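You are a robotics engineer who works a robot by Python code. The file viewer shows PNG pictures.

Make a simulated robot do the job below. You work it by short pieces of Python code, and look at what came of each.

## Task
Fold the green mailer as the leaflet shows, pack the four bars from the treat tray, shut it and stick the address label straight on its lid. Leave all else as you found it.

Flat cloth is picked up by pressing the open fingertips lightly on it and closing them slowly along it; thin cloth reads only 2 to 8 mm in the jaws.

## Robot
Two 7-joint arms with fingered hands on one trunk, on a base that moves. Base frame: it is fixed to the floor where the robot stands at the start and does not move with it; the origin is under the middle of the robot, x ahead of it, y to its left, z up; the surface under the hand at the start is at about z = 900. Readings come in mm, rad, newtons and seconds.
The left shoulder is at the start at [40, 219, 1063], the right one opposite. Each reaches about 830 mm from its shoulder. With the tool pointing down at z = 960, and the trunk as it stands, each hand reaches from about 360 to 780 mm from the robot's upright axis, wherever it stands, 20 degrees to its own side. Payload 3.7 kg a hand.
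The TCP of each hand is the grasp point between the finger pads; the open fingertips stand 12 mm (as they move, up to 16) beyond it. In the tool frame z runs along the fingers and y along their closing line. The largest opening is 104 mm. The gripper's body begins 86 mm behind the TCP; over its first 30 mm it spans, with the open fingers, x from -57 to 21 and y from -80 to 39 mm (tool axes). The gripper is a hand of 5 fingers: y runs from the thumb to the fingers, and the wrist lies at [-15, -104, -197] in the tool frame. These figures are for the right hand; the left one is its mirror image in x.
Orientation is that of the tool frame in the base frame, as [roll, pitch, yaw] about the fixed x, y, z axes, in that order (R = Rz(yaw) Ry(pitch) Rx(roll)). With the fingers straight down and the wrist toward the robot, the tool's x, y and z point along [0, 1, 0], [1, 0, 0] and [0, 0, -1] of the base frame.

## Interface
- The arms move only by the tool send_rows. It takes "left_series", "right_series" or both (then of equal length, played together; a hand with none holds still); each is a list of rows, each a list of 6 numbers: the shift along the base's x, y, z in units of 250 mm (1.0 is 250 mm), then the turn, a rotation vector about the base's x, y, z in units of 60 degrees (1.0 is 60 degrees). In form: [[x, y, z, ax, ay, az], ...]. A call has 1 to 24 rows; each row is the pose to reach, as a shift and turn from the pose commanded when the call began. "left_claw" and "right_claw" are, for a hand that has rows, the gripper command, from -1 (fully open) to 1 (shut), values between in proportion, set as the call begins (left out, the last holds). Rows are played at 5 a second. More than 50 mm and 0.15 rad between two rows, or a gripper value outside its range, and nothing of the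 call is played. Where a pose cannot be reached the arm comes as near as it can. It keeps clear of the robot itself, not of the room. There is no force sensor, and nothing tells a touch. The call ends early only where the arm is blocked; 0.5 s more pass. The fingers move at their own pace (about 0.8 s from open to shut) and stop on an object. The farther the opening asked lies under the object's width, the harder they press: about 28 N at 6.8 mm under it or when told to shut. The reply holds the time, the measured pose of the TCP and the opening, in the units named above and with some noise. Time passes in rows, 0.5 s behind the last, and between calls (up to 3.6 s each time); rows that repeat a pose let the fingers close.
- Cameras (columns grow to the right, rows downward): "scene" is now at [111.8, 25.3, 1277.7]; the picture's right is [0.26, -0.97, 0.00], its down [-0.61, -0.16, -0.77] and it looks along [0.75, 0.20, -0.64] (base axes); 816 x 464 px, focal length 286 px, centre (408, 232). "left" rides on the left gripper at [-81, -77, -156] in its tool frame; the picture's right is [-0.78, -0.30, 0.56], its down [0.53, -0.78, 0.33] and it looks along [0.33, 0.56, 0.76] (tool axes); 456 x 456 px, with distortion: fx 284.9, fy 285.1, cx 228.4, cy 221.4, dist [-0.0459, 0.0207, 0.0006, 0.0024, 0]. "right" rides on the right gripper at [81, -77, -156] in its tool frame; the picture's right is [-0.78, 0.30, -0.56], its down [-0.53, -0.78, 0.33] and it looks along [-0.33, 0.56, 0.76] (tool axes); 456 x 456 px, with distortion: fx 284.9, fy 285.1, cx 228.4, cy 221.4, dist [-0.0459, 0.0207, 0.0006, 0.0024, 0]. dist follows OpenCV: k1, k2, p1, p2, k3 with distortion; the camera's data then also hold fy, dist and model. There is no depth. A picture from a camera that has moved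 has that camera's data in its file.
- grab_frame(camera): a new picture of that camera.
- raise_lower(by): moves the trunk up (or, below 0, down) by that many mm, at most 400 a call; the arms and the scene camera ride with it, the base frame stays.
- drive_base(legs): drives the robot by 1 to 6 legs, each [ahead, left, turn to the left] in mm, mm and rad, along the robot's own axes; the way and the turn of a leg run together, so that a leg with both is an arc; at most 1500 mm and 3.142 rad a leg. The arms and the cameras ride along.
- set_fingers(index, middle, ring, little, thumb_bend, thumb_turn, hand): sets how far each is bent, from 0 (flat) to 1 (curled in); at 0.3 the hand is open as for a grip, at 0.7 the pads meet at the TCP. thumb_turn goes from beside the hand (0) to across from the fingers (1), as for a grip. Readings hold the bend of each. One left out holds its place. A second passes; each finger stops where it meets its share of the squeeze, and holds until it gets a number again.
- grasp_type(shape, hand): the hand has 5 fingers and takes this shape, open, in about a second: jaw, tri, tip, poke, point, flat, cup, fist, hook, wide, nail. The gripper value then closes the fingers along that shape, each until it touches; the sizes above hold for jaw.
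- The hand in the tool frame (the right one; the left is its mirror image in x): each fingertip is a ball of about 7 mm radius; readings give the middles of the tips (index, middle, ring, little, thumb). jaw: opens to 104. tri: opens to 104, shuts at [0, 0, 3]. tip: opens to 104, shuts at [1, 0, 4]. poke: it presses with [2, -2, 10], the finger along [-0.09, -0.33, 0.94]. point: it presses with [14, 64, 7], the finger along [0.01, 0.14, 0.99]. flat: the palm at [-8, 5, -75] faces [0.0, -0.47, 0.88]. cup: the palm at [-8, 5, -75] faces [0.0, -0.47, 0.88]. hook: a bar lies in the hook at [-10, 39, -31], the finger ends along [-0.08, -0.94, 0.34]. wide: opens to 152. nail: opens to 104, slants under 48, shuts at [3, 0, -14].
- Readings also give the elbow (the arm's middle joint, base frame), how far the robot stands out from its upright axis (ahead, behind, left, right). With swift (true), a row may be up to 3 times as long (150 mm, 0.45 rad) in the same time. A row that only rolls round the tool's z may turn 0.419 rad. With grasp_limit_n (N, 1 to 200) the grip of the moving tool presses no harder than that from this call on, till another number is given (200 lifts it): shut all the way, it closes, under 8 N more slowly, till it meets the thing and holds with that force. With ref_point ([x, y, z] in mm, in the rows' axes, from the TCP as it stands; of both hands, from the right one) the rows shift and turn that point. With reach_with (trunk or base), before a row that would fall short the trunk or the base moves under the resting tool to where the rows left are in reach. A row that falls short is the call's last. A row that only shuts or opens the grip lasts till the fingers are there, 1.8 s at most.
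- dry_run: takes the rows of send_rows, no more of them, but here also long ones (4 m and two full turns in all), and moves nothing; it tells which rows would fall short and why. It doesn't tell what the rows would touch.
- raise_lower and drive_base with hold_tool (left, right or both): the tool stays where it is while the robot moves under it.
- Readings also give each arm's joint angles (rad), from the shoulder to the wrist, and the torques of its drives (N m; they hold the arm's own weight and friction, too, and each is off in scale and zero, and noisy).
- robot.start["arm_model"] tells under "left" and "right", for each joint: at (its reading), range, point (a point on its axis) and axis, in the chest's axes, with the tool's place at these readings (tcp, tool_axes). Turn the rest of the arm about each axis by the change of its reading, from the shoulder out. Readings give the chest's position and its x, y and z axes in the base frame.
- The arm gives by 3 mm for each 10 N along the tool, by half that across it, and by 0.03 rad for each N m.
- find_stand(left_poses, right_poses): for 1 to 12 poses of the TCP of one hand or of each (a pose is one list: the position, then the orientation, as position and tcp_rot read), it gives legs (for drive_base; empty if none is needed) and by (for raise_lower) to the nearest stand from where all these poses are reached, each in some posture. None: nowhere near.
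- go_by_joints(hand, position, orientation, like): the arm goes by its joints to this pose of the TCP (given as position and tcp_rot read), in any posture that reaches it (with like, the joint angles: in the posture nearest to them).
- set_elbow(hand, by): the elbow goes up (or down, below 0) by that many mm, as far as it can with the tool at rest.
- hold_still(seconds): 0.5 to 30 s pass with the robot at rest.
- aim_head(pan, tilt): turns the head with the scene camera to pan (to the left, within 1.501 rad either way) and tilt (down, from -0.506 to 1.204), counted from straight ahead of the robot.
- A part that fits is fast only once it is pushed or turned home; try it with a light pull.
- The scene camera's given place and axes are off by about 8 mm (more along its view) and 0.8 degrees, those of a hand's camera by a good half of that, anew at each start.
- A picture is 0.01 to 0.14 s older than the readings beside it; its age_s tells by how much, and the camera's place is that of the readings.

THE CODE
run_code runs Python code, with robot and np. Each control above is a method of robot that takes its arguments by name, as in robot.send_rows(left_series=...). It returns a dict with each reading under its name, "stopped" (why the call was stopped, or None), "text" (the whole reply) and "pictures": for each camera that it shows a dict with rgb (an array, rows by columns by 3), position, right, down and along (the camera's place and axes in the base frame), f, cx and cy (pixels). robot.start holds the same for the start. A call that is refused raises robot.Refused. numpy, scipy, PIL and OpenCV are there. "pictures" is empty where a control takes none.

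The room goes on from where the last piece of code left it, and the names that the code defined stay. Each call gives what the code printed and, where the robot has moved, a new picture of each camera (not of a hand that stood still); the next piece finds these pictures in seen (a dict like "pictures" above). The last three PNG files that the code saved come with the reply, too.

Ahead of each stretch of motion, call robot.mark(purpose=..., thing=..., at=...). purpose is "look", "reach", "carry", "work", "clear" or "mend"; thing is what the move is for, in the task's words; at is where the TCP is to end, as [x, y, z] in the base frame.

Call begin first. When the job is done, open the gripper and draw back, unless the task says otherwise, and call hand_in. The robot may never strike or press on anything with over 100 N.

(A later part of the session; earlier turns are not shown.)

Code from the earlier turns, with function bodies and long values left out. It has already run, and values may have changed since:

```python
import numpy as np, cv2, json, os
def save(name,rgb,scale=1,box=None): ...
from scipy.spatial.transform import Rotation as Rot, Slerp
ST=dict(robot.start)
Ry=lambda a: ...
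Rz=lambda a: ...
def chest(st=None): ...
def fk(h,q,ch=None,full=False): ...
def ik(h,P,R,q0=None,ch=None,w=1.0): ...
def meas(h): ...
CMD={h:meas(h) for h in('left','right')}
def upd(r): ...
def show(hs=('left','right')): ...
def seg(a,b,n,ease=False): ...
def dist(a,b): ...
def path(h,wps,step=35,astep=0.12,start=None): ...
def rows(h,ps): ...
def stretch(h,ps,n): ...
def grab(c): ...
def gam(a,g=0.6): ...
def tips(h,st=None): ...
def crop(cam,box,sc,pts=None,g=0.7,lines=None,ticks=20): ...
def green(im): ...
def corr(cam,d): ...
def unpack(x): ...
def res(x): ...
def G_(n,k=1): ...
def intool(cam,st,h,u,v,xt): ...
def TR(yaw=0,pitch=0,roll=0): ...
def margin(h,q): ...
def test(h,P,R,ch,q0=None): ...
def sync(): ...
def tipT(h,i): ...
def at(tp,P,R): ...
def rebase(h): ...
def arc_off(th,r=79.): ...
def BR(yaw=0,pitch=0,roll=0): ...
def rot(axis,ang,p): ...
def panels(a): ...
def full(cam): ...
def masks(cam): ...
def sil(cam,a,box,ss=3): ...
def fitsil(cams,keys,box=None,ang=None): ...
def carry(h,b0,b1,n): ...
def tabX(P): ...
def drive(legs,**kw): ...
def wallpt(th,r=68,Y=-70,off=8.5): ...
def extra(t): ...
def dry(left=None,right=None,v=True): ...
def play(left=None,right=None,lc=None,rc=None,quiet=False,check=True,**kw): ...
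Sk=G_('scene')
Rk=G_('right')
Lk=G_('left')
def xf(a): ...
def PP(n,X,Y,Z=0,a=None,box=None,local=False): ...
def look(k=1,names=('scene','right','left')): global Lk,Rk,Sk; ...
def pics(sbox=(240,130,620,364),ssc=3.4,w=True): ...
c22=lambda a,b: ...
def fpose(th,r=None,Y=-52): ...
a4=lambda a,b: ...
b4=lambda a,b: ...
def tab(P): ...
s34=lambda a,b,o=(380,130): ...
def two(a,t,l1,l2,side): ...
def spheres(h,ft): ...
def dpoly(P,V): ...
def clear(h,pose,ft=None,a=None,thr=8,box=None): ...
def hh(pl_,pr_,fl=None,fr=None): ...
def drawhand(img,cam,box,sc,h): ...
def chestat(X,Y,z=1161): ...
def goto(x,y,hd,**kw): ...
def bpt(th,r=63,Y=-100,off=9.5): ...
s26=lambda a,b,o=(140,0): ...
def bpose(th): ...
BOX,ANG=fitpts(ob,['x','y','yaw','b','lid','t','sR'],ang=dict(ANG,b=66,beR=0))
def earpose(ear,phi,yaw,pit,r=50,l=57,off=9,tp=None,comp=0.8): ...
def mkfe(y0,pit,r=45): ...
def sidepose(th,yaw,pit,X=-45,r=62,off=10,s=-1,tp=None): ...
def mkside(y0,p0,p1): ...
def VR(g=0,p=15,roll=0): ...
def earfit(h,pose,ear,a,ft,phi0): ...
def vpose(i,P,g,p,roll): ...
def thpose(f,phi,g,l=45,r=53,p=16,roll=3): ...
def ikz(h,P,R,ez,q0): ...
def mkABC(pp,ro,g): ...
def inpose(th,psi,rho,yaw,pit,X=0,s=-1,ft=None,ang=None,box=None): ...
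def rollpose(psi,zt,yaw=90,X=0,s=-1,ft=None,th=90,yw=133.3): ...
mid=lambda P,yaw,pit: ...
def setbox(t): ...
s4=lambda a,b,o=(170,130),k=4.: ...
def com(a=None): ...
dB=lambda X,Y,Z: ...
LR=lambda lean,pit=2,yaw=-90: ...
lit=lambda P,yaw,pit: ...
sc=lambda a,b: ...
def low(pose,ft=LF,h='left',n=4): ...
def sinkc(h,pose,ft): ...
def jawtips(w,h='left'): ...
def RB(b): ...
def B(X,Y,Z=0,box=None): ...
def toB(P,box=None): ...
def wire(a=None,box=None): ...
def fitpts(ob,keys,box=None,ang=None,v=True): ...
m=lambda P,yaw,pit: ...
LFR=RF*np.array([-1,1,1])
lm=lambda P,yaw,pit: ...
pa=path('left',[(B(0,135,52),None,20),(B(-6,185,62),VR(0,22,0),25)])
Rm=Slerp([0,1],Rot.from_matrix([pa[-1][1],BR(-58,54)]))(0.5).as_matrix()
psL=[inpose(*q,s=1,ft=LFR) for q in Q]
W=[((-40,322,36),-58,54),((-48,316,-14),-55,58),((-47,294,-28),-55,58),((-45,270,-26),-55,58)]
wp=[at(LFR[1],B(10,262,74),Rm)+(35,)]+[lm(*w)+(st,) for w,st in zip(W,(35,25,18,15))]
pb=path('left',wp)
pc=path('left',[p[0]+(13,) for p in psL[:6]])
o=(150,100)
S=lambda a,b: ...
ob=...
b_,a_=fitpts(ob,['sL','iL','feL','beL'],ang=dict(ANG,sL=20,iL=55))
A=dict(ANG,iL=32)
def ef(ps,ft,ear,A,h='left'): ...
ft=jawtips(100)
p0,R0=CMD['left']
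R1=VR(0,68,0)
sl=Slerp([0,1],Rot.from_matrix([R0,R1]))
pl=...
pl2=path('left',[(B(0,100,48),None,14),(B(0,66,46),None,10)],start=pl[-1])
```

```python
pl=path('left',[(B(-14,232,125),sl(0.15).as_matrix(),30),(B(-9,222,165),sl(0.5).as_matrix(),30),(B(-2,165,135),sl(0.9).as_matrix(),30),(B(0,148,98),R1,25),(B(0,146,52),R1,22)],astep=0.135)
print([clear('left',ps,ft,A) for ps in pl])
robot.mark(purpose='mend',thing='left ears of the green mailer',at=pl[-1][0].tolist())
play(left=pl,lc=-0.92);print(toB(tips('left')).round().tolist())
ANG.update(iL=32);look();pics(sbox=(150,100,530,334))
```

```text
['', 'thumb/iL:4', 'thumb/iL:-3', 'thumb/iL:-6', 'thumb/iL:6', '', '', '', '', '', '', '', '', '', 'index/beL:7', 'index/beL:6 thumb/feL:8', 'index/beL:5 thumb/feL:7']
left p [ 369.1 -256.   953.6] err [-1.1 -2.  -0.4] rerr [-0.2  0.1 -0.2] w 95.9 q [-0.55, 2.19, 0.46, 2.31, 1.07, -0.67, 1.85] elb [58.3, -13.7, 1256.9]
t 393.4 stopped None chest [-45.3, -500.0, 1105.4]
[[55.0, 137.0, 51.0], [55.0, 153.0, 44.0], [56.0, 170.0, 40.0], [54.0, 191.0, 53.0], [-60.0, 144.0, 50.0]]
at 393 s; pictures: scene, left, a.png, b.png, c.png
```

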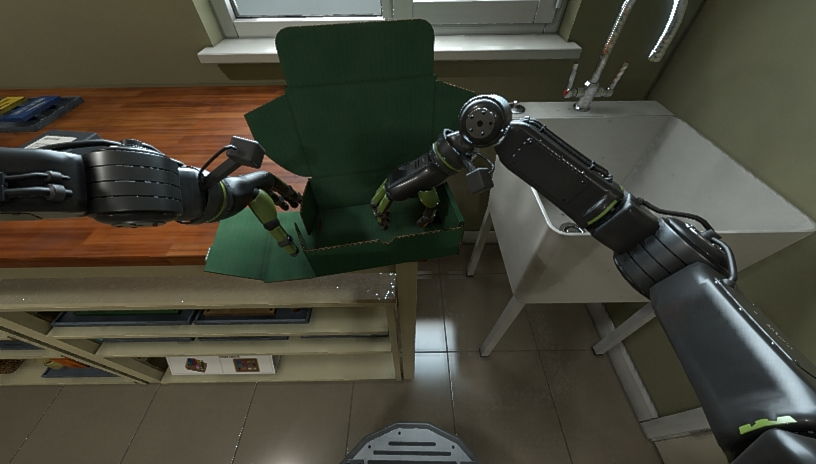

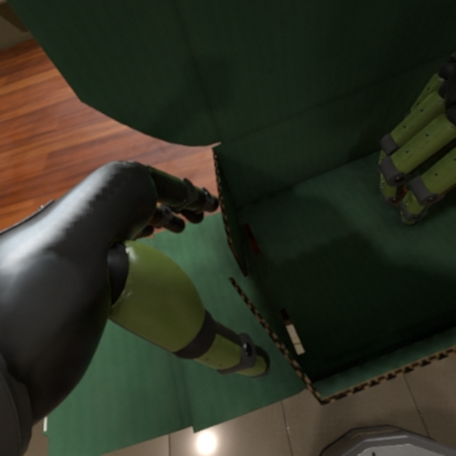

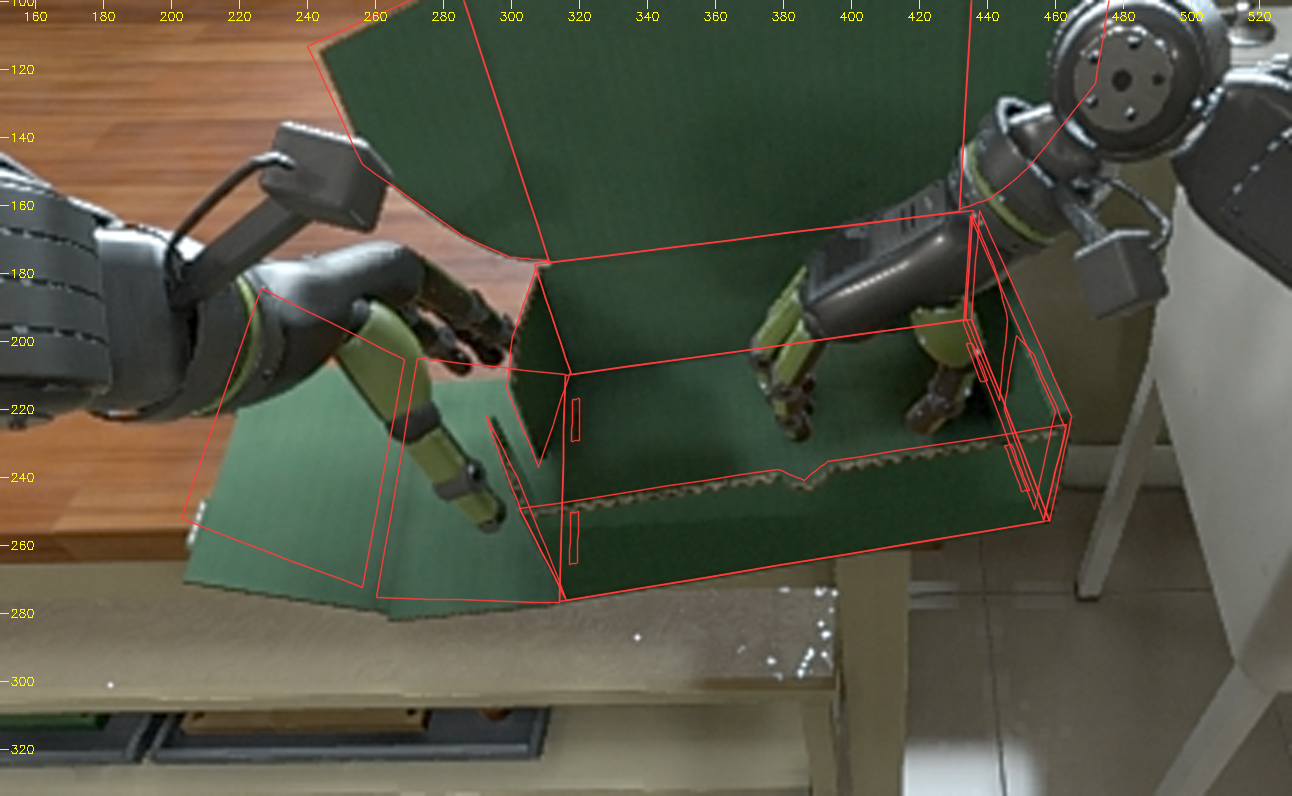

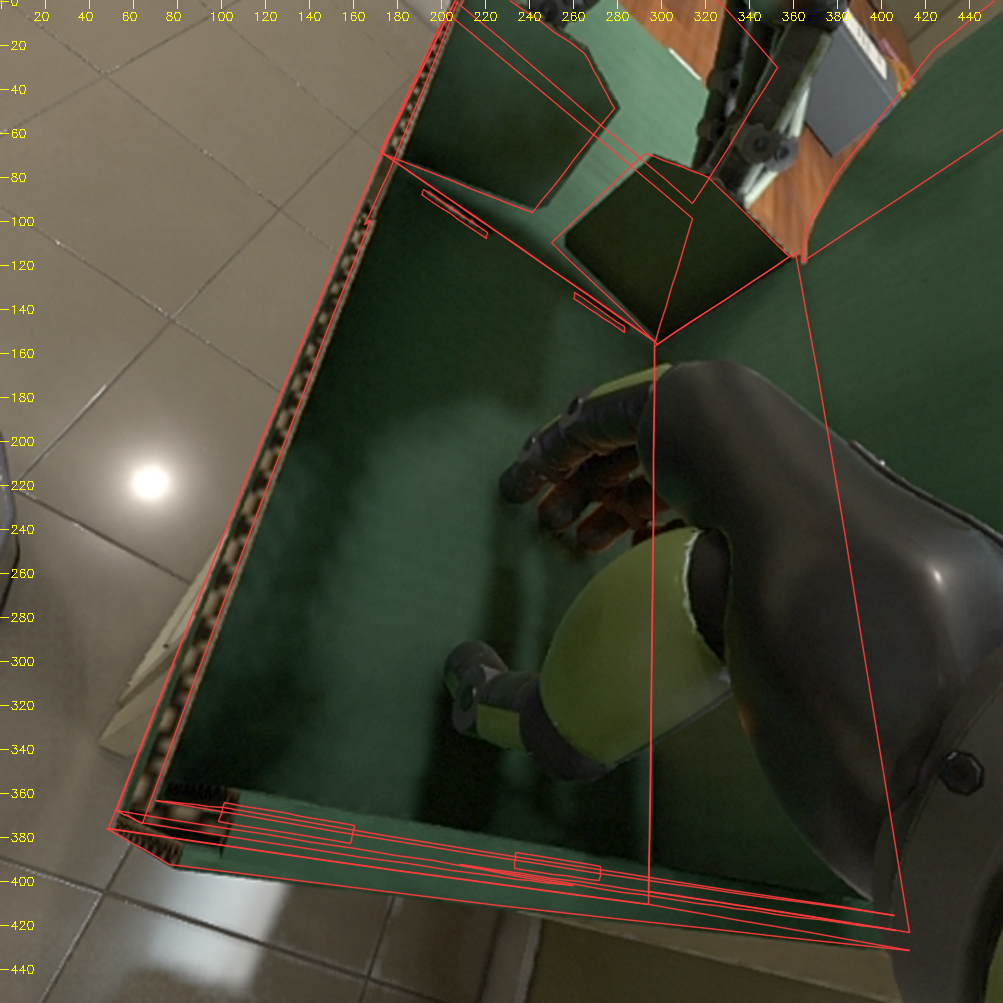

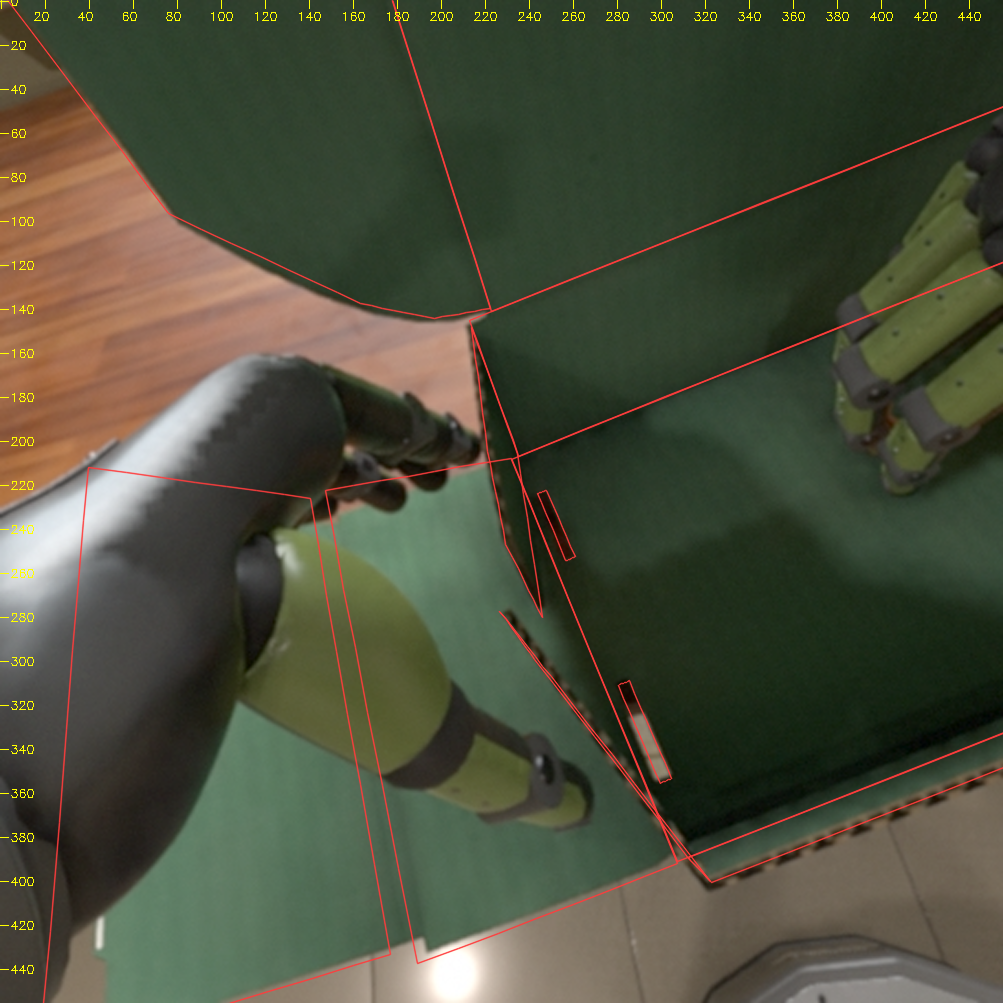

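```python
ANG.update(sL=8,iL=17)
pl2=path('left',[(B(0,100,48),None,14),(B(0,66,46),None,10)])
robot.mark(purpose='work',thing='fold the left ears in',at=pl2[-1][0].tolist())
play(left=pl2);print(toB(tips('left')).round().tolist(),ST['left_joint torques']);show(['right'])
ANG.update(feL=165,beL=165);look();pics(sbox=(150,100,530,334))
```

```text
left p [ 398.  -330.3  946.6] err [ 3.1 -0.2 -1.4] rerr [-0.2  0.1 -0.2] w 92.7 q [-0.79, 2.42, 0.73, 2.24, 1.01, -0.77, 2.1] elb [134.2, -64.3, 1268.8]
t 395.5 stopped None chest [-44.8, -499.4, 1104.6]
[[60.0, 58.0, 44.0], [60.0, 73.0, 36.0], [60.0, 90.0, 33.0], [59.0, 112.0, 46.0], [-51.0, 62.0, 42.0]] [11.48, 2.85, 5.76, -2.63, -0.88, 0.16, -0.11]
right p [ 429.1 -435.9  912.3] err [2.3 1.8 6.5] rerr [ 0.8 -0.1 -0. ] w 51.4 q [1.21, 0.38, -1.03, 1.52, 1.57, -1.36, -0.58] elb [309.7, -781.5, 1009.9]
t 395.5 stopped None chest [-44.8, -499.4, 1104.6]
at 396 s; pictures: scene, left, a.png, b.png, c.png
```

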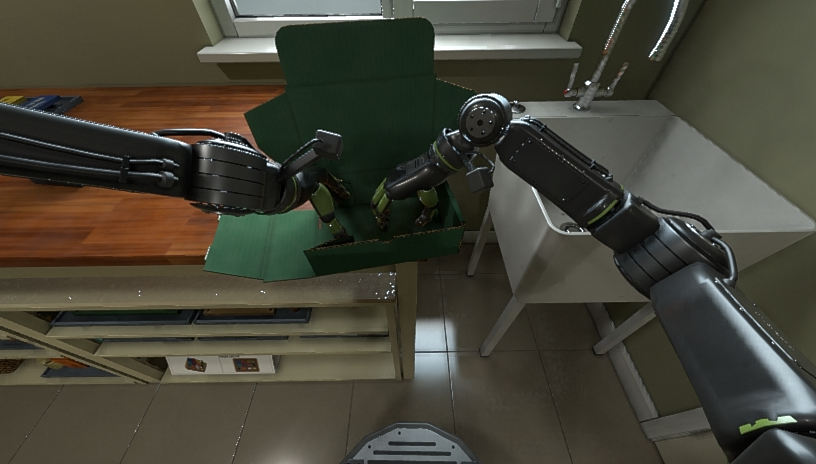

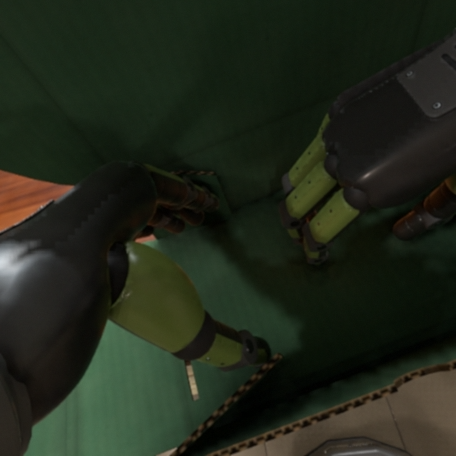

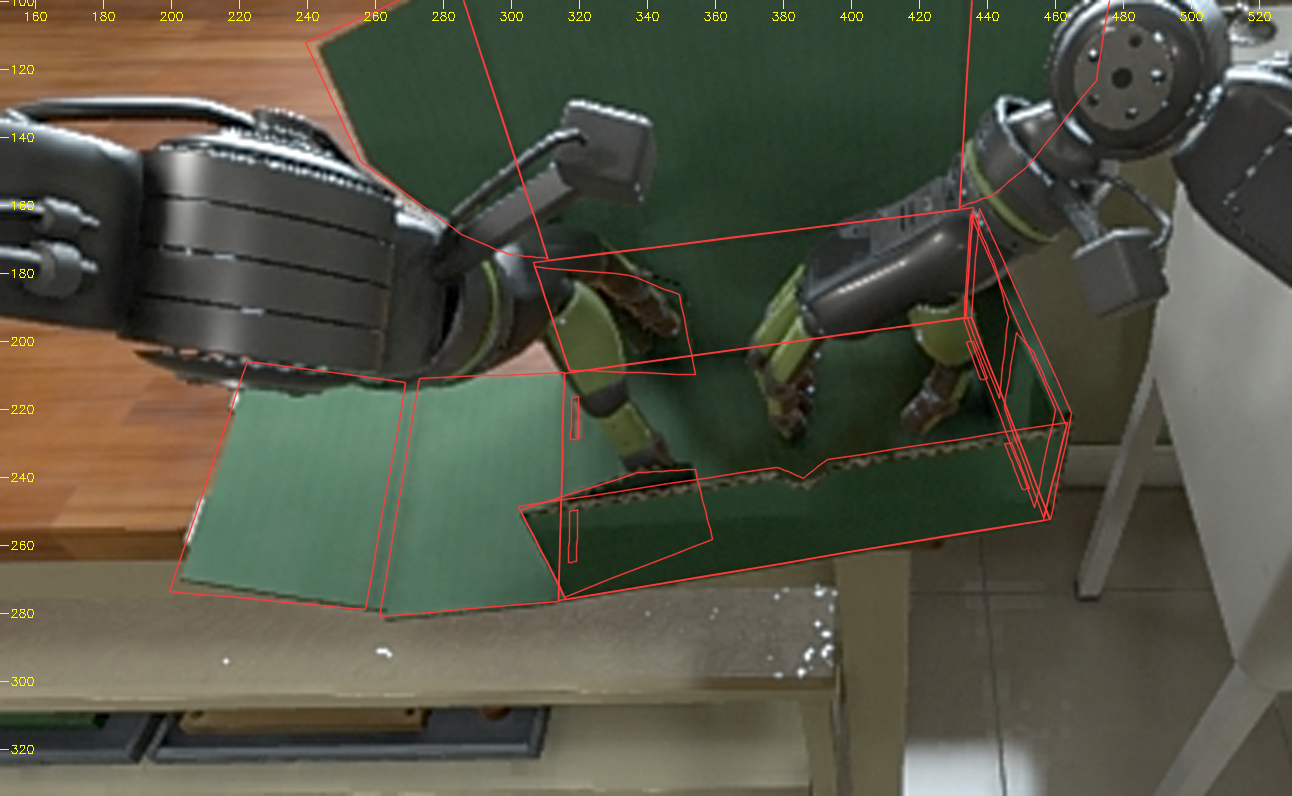

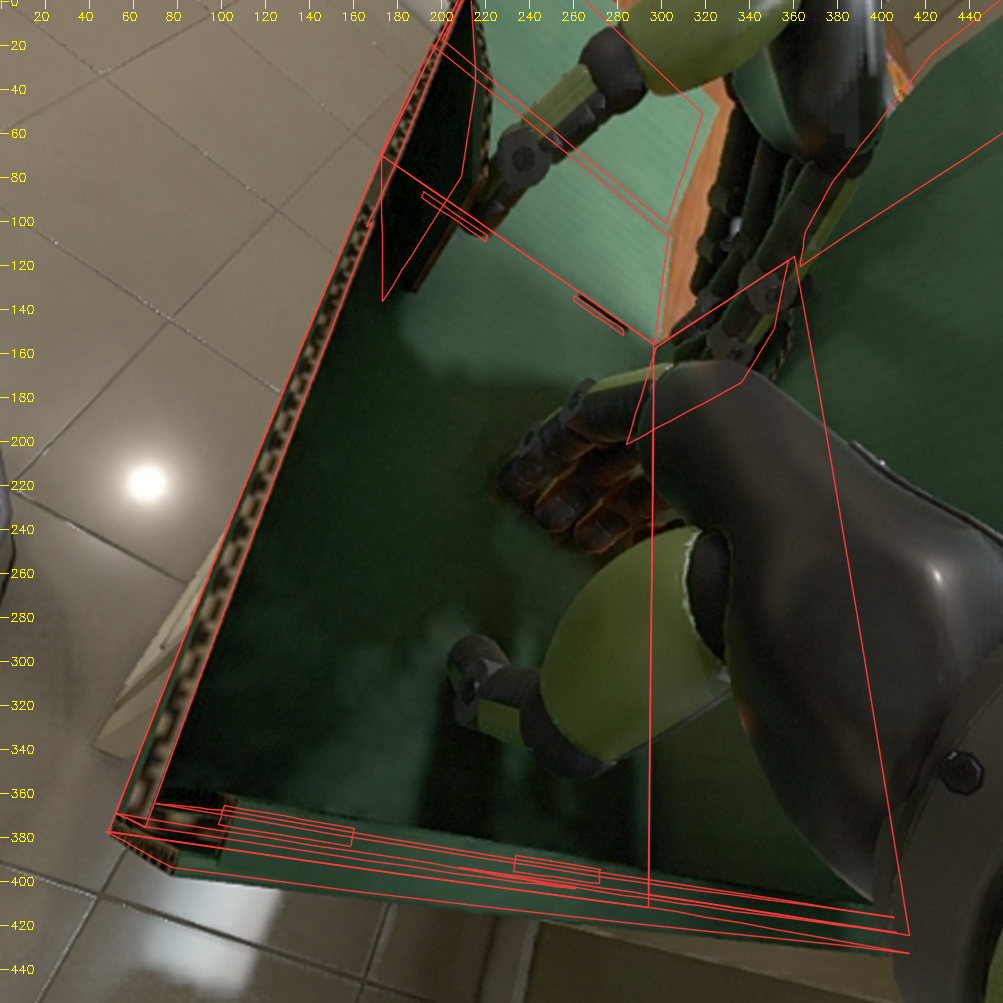

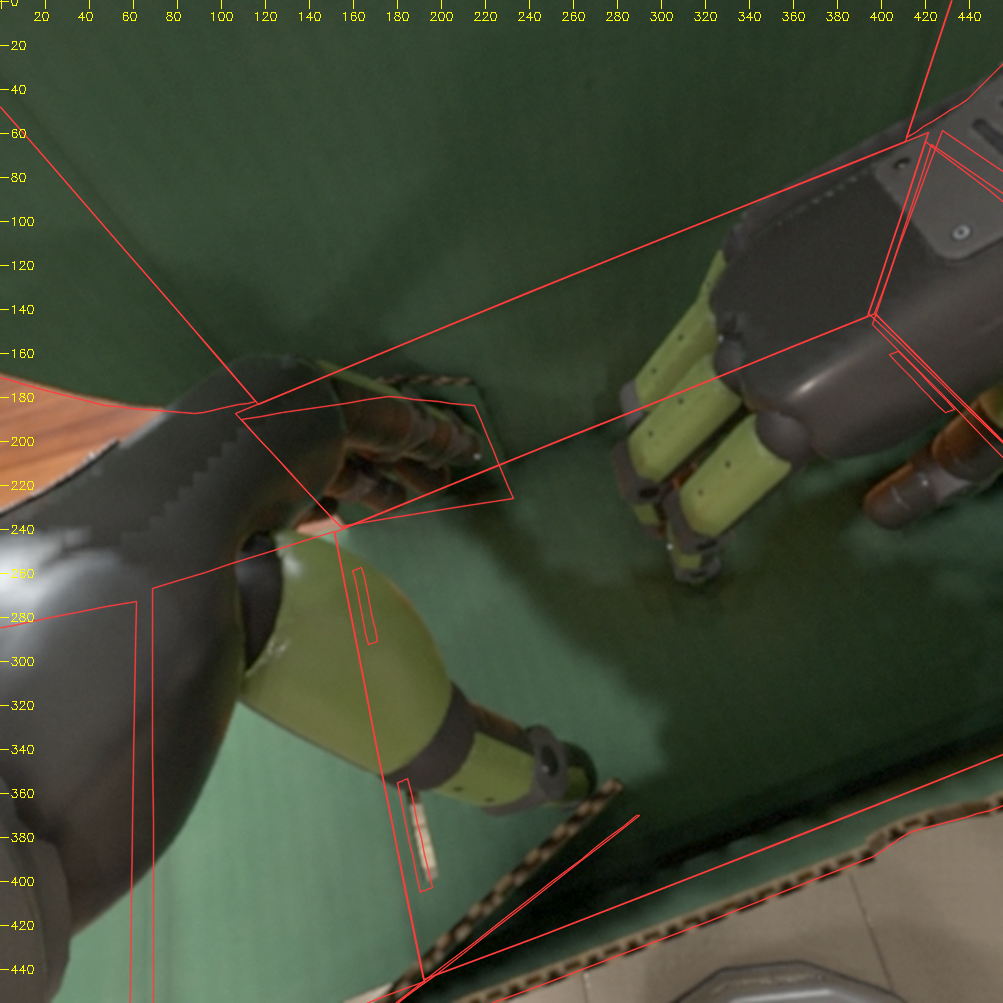

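```python
pl=path('left',[(B(-13,68,46),None,5)])
play(left=pl,lc=-1,quiet=True);print(toB(tips('left')).round().tolist(),ST['left_joint torques'])
L2=G_('left')
pl=path('left',[(B(-5,78,70),None,20),(B(0,110,112),None,25)])
robot.mark(purpose='clear',thing='left ears of the green mailer',at=pl[-1][0].tolist())
play(left=pl,lc=-0.6)
ANG.update(feL=88,beL=88);look();pics(sbox=(150,100,530,334));save('b.png',crop(L2,full(L2),2.2,lines=wire(dict(ANG,feL=168,beL=160))))
```

```text
[[42.0, 58.0, 46.0], [48.0, 73.0, 39.0], [48.0, 90.0, 36.0], [45.0, 112.0, 48.0], [-66.0, 64.0, 46.0]] [11.09, 3.48, 5.19, -2.35, -0.56, 0.17, -0.21]
left p [ 385.  -289.4 1013.9] err [ 3.7 -1.2 -0.1] rerr [-0.2  0.1 -0.2] w 82.6 q [-0.52, 2.28, 0.66, 2.24, 1.37, -0.76, 1.73] elb [67.4, -37.8, 1284.5]
t 400.6 stopped None chest [-44.5, -499.6, 1102.8]
at 401 s; pictures: scene, left, a.png, c.png, b.png
```

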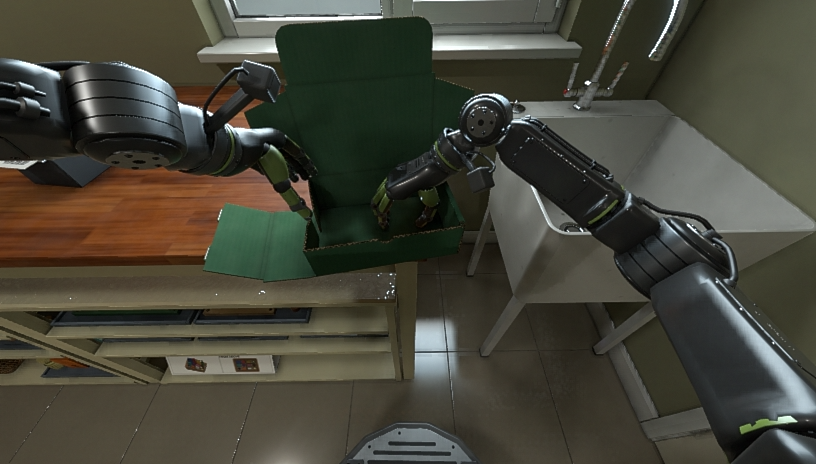

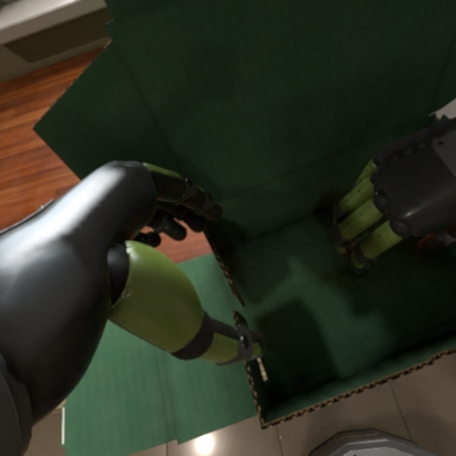

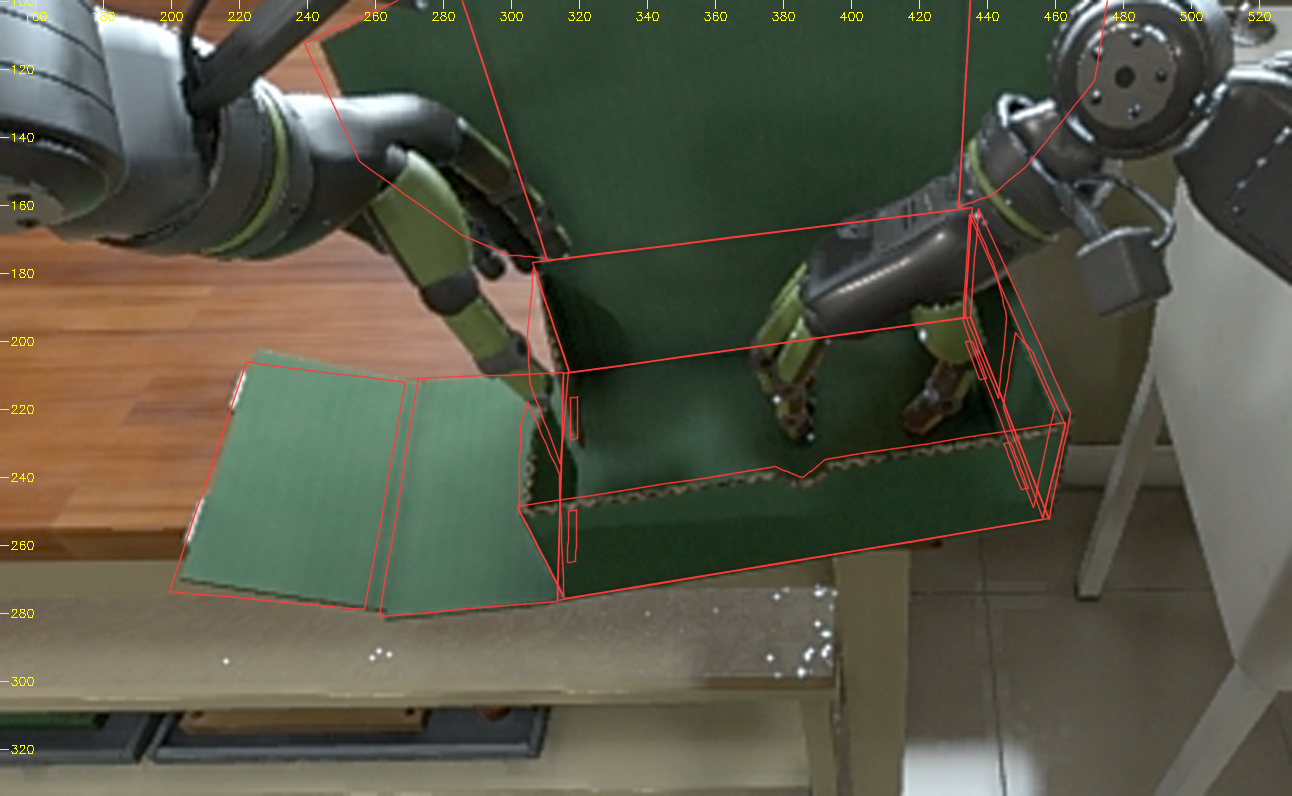

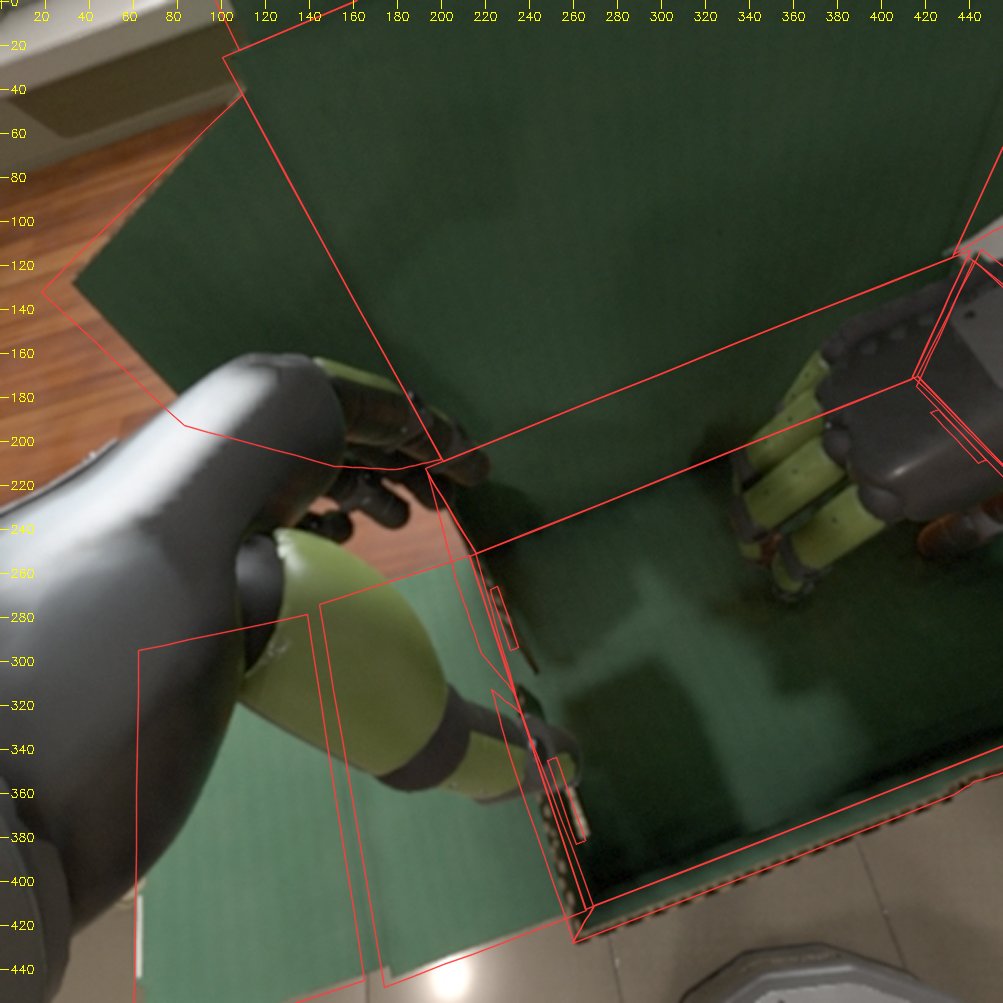

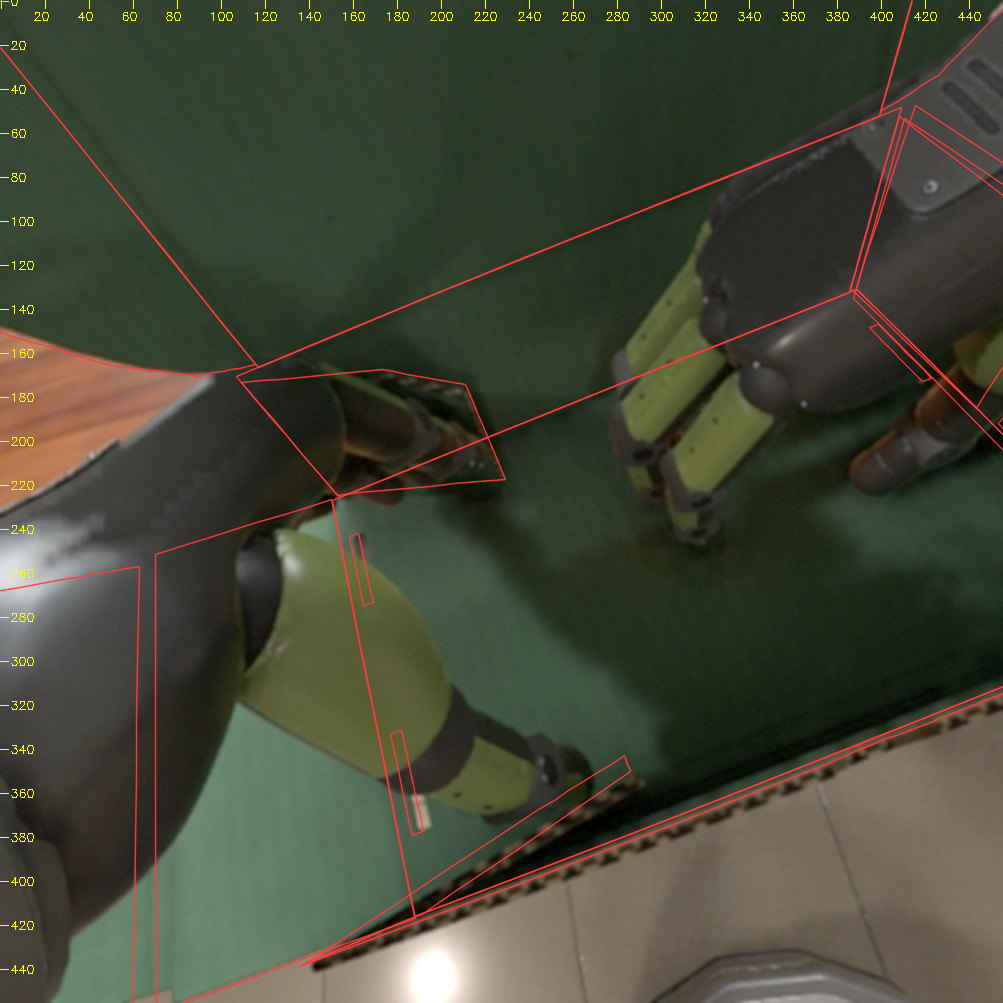

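```python
ANG.update(feL=91,beL=96,sL=7,iL=21)
p0,R0=CMD['left'];R2=BR(-58,55);sl=Slerp([0,1],Rot.from_matrix([R0,R2]))
wp=[at(LFR[1],B(30,200,135),sl(0.25).as_matrix())+(38,),at(LFR[1],B(-10,285,110),sl(0.7).as_matrix())+(38,),lm((-34,316,45),-58,55)+(32,),lm((-38,306,8),-56,59)+(22,),lm((-38,268,6),-56,60)+(16,)]
pb=path('left',wp,astep=0.135)
for ps in pb: print(toB(ps[0]+LFR@ps[1].T).round()[[1,4]].tolist(),clear('left',ps,LFR))
Q=[(12,22,50,-57,61,-37),(23,24,43,-60,63,-32),(36,27,37,-65,65,-22),(50,30,35,-72,66,-12),(65,33,35,-78,66,-4),(78,38,37,-84,65,0)]
psL=[inpose(*q,s=1,ft=LFR) for q in Q]
RPL=[rollpose(*q,yaw=y,s=1,ft=LFR,yw=135) for q,y in zip([(45,58),(60,56),(75,52),(90,47),(105,42),(120,37),(130,32)],(-88,-90,-90,-90,-90,-90,-90))]
for p,a,*x in psL+RPL[:2]:
    print(a['sL'],a['iL'],np.round(x,0),toB(p[0]+LFR@p[1].T).round()[[1,4]].tolist(),clear('left',p,LFR,a,thr=10))
pc=path('left',[p[0]+(13,) for p in psL+RPL],start=pb[-1])
print(dry(left=pb),dry(left=pb+pc))
```

```text
[[50.0, 146.0, 115.0], [-24.0, 141.0, 113.0]] 
[[40.0, 173.0, 125.0], [-33.0, 172.0, 117.0]] 
[[30.0, 200.0, 135.0], [-43.0, 204.0, 120.0]] 
[[23.0, 217.0, 130.0], [-47.0, 225.0, 109.0]] 
[[16.0, 233.0, 126.0], [-51.0, 246.0, 98.0]] 
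[[8.0, 250.0, 121.0], [-56.0, 267.0, 86.0]] 
[[-1.0, 267.0, 115.0], [-60.0, 287.0, 75.0]] 
[[-10.0, 285.0, 110.0], [-64.0, 308.0, 64.0]] 
[[-17.0, 295.0, 89.0], [-64.0, 321.0, 38.0]] 
[[-25.0, 305.0, 67.0], [-65.0, 334.0, 11.0]] 
[[-34.0, 316.0, 45.0], [-65.0, 346.0, -15.0]] 
[[-36.0, 311.0, 27.0], [-67.0, 339.0, -35.0]] 
[[-38.0, 306.0, 8.0], [-68.0, 331.0, -55.0]] 
[[-38.0, 293.0, 7.0], [-68.0, 318.0, -56.0]] 
[[-38.0, 281.0, 7.0], [-67.0, 306.0, -57.0]] 
[[-38.0, 268.0, 6.0], [-67.0, 293.0, -58.0]] 
12 22 [] [[-37.0, 254.0, 39.0], [-65.0, 279.0, -25.0]] middle/iL:-4 index/iL:-4 middleP/iL:3 ring/iL:4 indexP/iL:5
23 24 [] [[-32.0, 239.0, 60.0], [-58.0, 262.0, -6.0]] index/iL:-5 middle/iL:1 middleP/iL:6 ring/iL:6
36 27 [] [[-22.0, 218.0, 80.0], [-45.0, 241.0, 14.0]] index/iL:-5 middle/iL:1 ring/iL:7
50 30 [] [[-12.0, 193.0, 100.0], [-31.0, 218.0, 33.0]] index/iL:-4 middle/iL:1 ring/iL:7
65 33 [] [[-4.0, 163.0, 114.0], [-20.0, 190.0, 47.0]] index/iL:-2 middle/iL:1 ring/iL:7
78 38 [] [[0.0, 132.0, 122.0], [-14.0, 162.0, 55.0]] index/iL:-1 middle/iL:1 ring/iL:6
90 45 [[42. 60.]] [[0.0, 99.0, 122.0], [-12.0, 135.0, 58.0]] index/iL:0 middle/iL:1 thumb/sL:2 ring/iL:5 thumb/feL:7
90 60 [[41. 52.]] [[-0.0, 90.0, 114.0], [-10.0, 135.0, 56.0]] index/iL:1 middle/iL:1 thumb/sL:2 ring/iL:4 thumb/feL:7
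every row is in reach
every row is in reach
True True
at 401 s; pictures: scene
```

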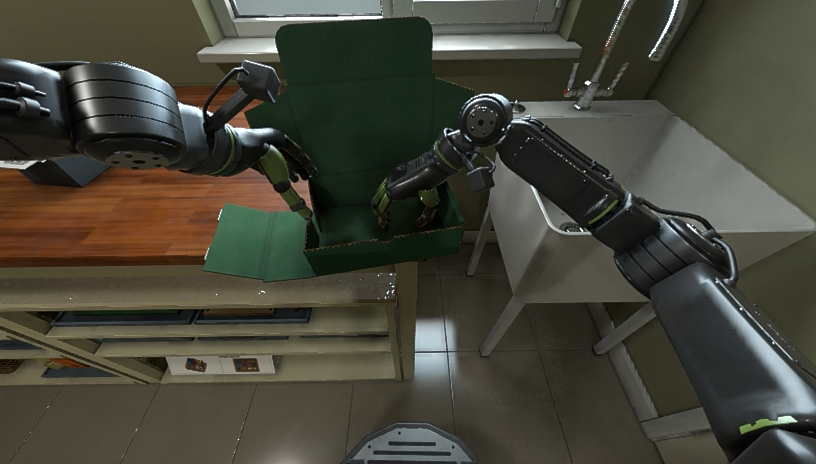

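```python
robot.mark(purpose='reach',thing='left side wall of the green mailer',at=pb[-1][0].tolist())
play(left=pb[:3],quiet=True)
upd(robot.set_fingers(index=0.3,middle=0.3,ring=0.3,little=0.3,thumb_bend=0.64,thumb_turn=1.0,hand='left'))
play(left=pb[3:],quiet=True)
pc=path('left',[p[0]+(13,) for p in psL[:4]])
robot.mark(purpose='work',thing='fold the left side wall up',at=pc[-1][0].tolist())
play(left=pc);print(np.array(ST['left_fingertips']).round(1).tolist())
ANG.update(sL=50,iL=30)
look();pics(sbox=(150,100,530,334))
```

```text
left p [ 321.3 -196.9  948.5] err [ 1.3  0.6 -0.6] rerr [-0.1  0.  -0.2] w 65.2 q [0.0, 0.39, 0.56, 1.88, 2.09, -1.37, -1.11] elb [-30.3, -147.8, 814.1]
t 409.1 stopped None chest [-45.7, -499.8, 1102.1]
[[-5.1, 64.5, -0.8], [10.9, 59.2, 3.8], [28.1, 59.4, 0.0], [43.0, 56.2, -19.5], [-0.2, -15.7, 2.9]]
at 409 s; pictures: scene, left, a.png, b.png, c.png
```

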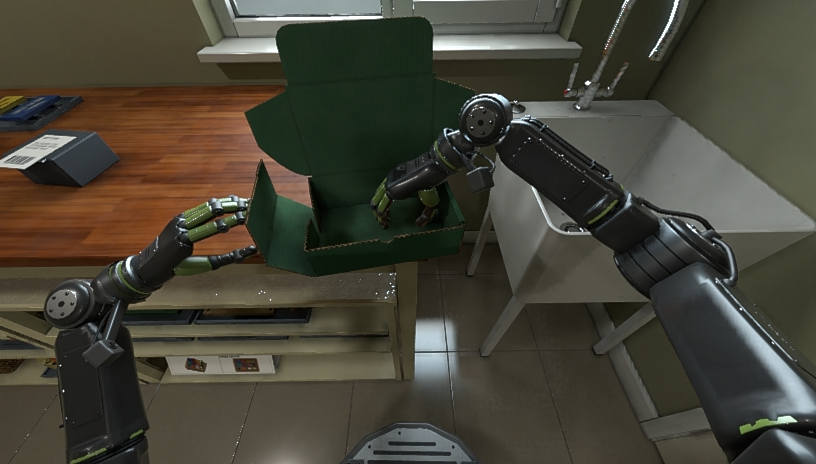

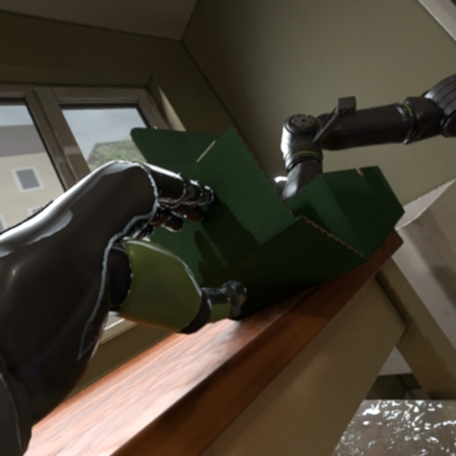

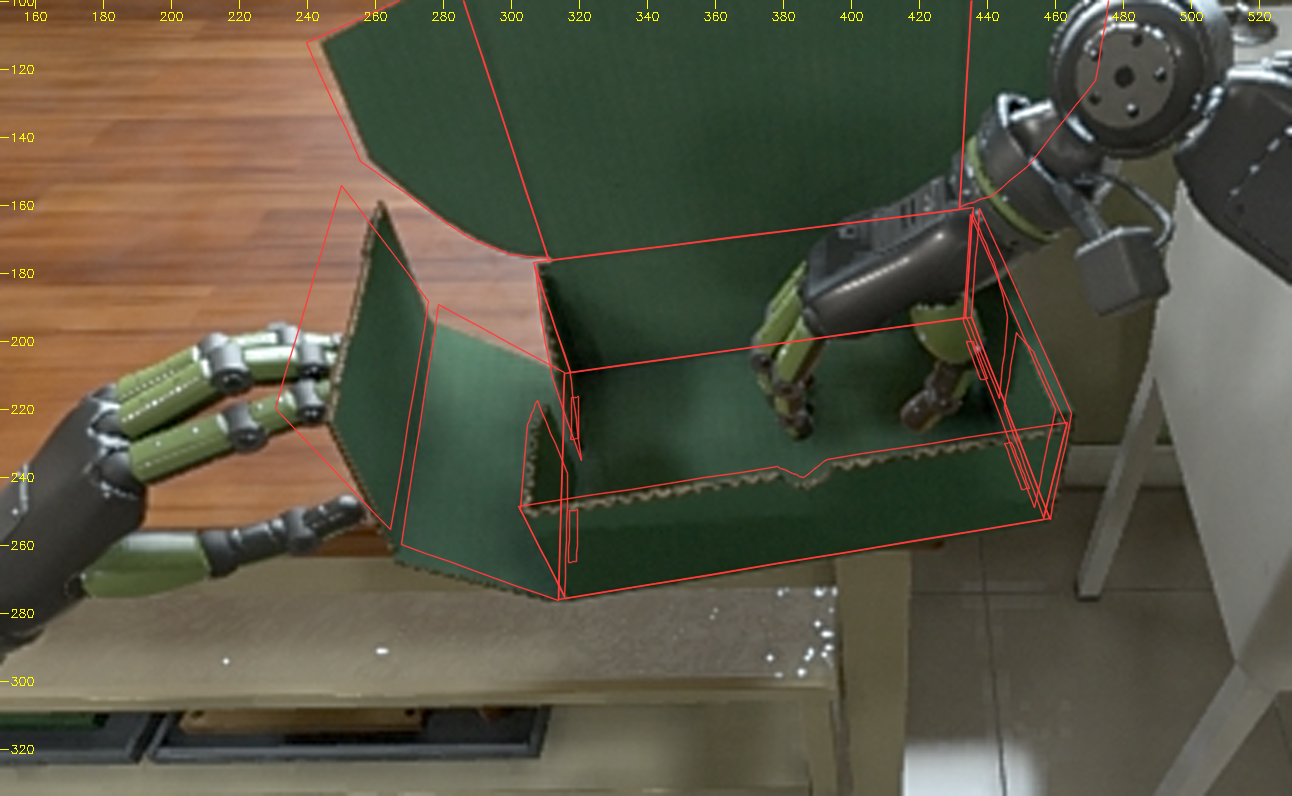

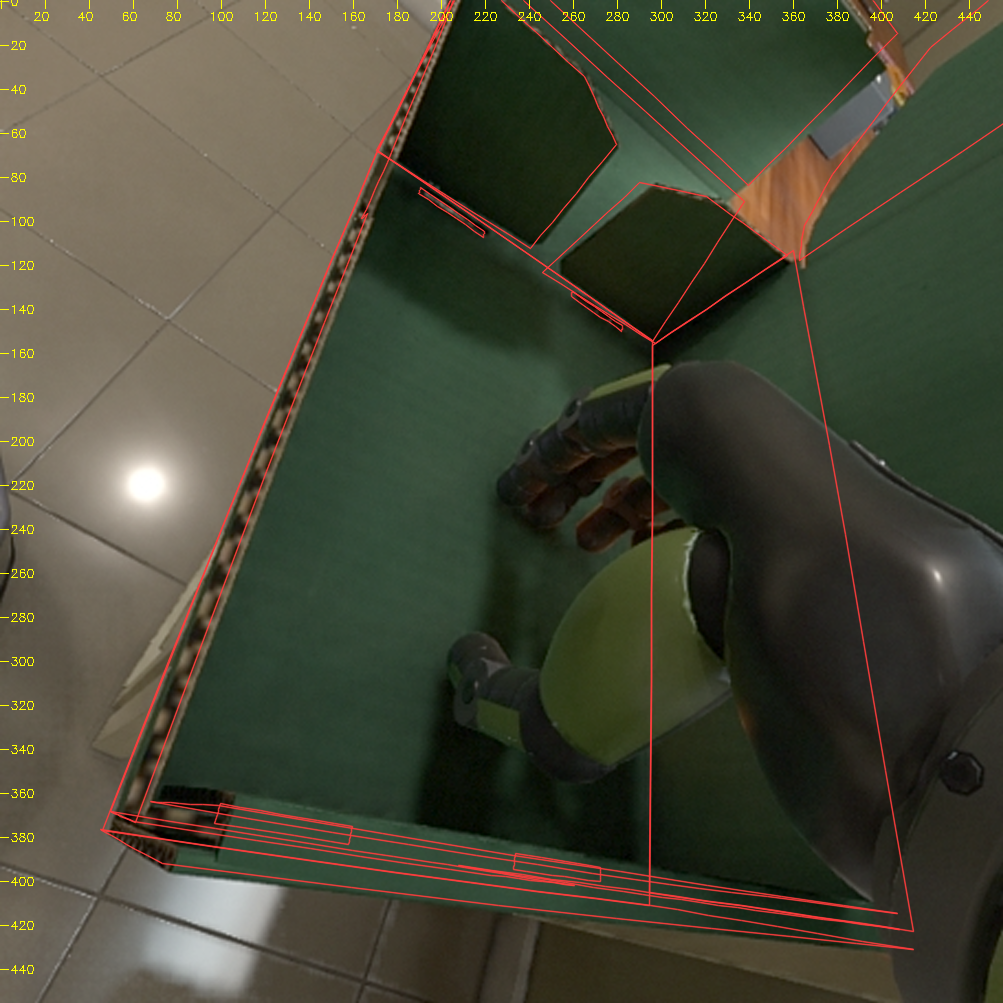

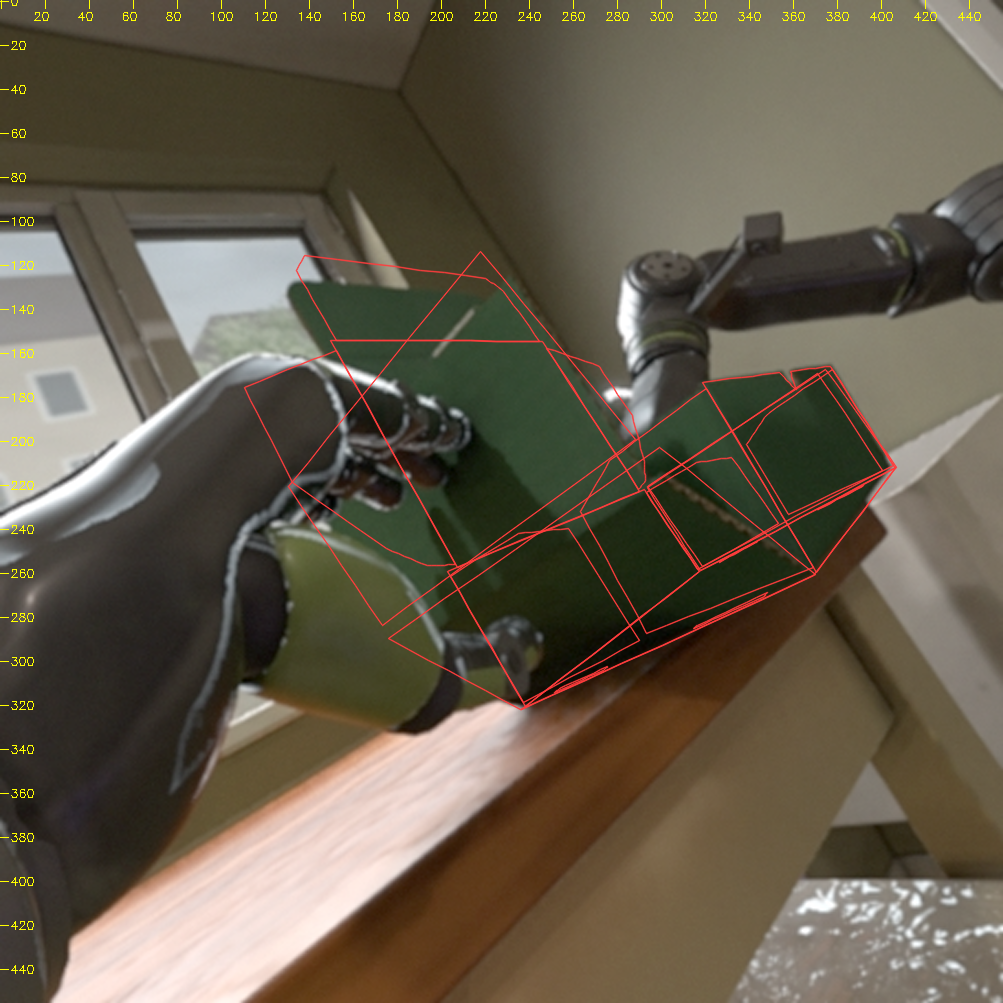

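```python
Q=[(56,58,43,-77,68,-6),(73,57,42,-84,64,-1)]
psL=[inpose(*q,s=1,ft=LFR) for q in Q]
for p,a,*x in psL+RPL[1:3]:
    print(a['sL'],a['iL'],np.round(x,0),toB(p[0]+LFR@p[1].T).round()[[1,4]].tolist(),clear('left',p,LFR,a,thr=15))
pc=path('left',[p[0]+(12,) for p in psL+RPL[1:4]])
robot.mark(purpose='work',thing='roll the left inner panel over the ears',at=pc[-1][0].tolist())
play(left=pc);print(toB(tips('left')).round().tolist(),ST['left_joint torques']);show(['right'])
ANG.update(sL=90,iL=90,feL=90,beL=92)
look();pics(sbox=(150,100,530,334))
```

```text
56 58 [] [[-6.0, 160.0, 115.0], [-22.0, 184.0, 47.0]] index/iL:-2 middle/iL:1 ring/iL:7 thumb/sL:15
73 57 [] [[-1.0, 126.0, 121.0], [-15.0, 157.0, 55.0]] index/iL:-0 middle/iL:1 ring/iL:6 thumb/sL:7
90 60 [[41. 52.]] [[-0.0, 90.0, 114.0], [-10.0, 135.0, 56.0]] index/iL:1 middle/iL:1 thumb/sL:2 ring/iL:4 thumb/feL:7
90 75 [[41. 45.]] [[0.0, 83.0, 104.0], [-11.0, 135.0, 52.0]] index/iL:1 middle/iL:1 thumb/sL:2 ring/iL:4 thumb/feL:7
left p [ 369.1 -276.7  961.7] err [ 2.6 -0.1  1.2] rerr [-0.  -0.  -0.2] w 58.1 q [0.45, 0.6, 0.05, 1.82, 1.85, -1.48, -0.83] elb [82.7, -85.0, 877.5]
t 412.2 stopped None chest [-47.3, -500.2, 1102.6]
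[[-12.0, 79.0, 93.0], [3.0, 78.0, 94.0], [20.0, 79.0, 97.0], [35.0, 93.0, 110.0], [-8.0, 135.0, 48.0]] [9.63, 5.98, 3.16, 3.62, 0.38, 0.29, -0.11]
right p [ 425.1 -436.1  913.7] err [-1.7  1.6  7.9] rerr [1.1 0.  0.2] w 42.5 q [1.21, 0.38, -1.02, 1.52, 1.58, -1.36, -0.58] elb [313.0, -784.3, 1009.7]
t 412.2 stopped None chest [-47.3, -500.2, 1102.6]
at 412 s; pictures: scene, right, left, a.png, b.png, c.png
```

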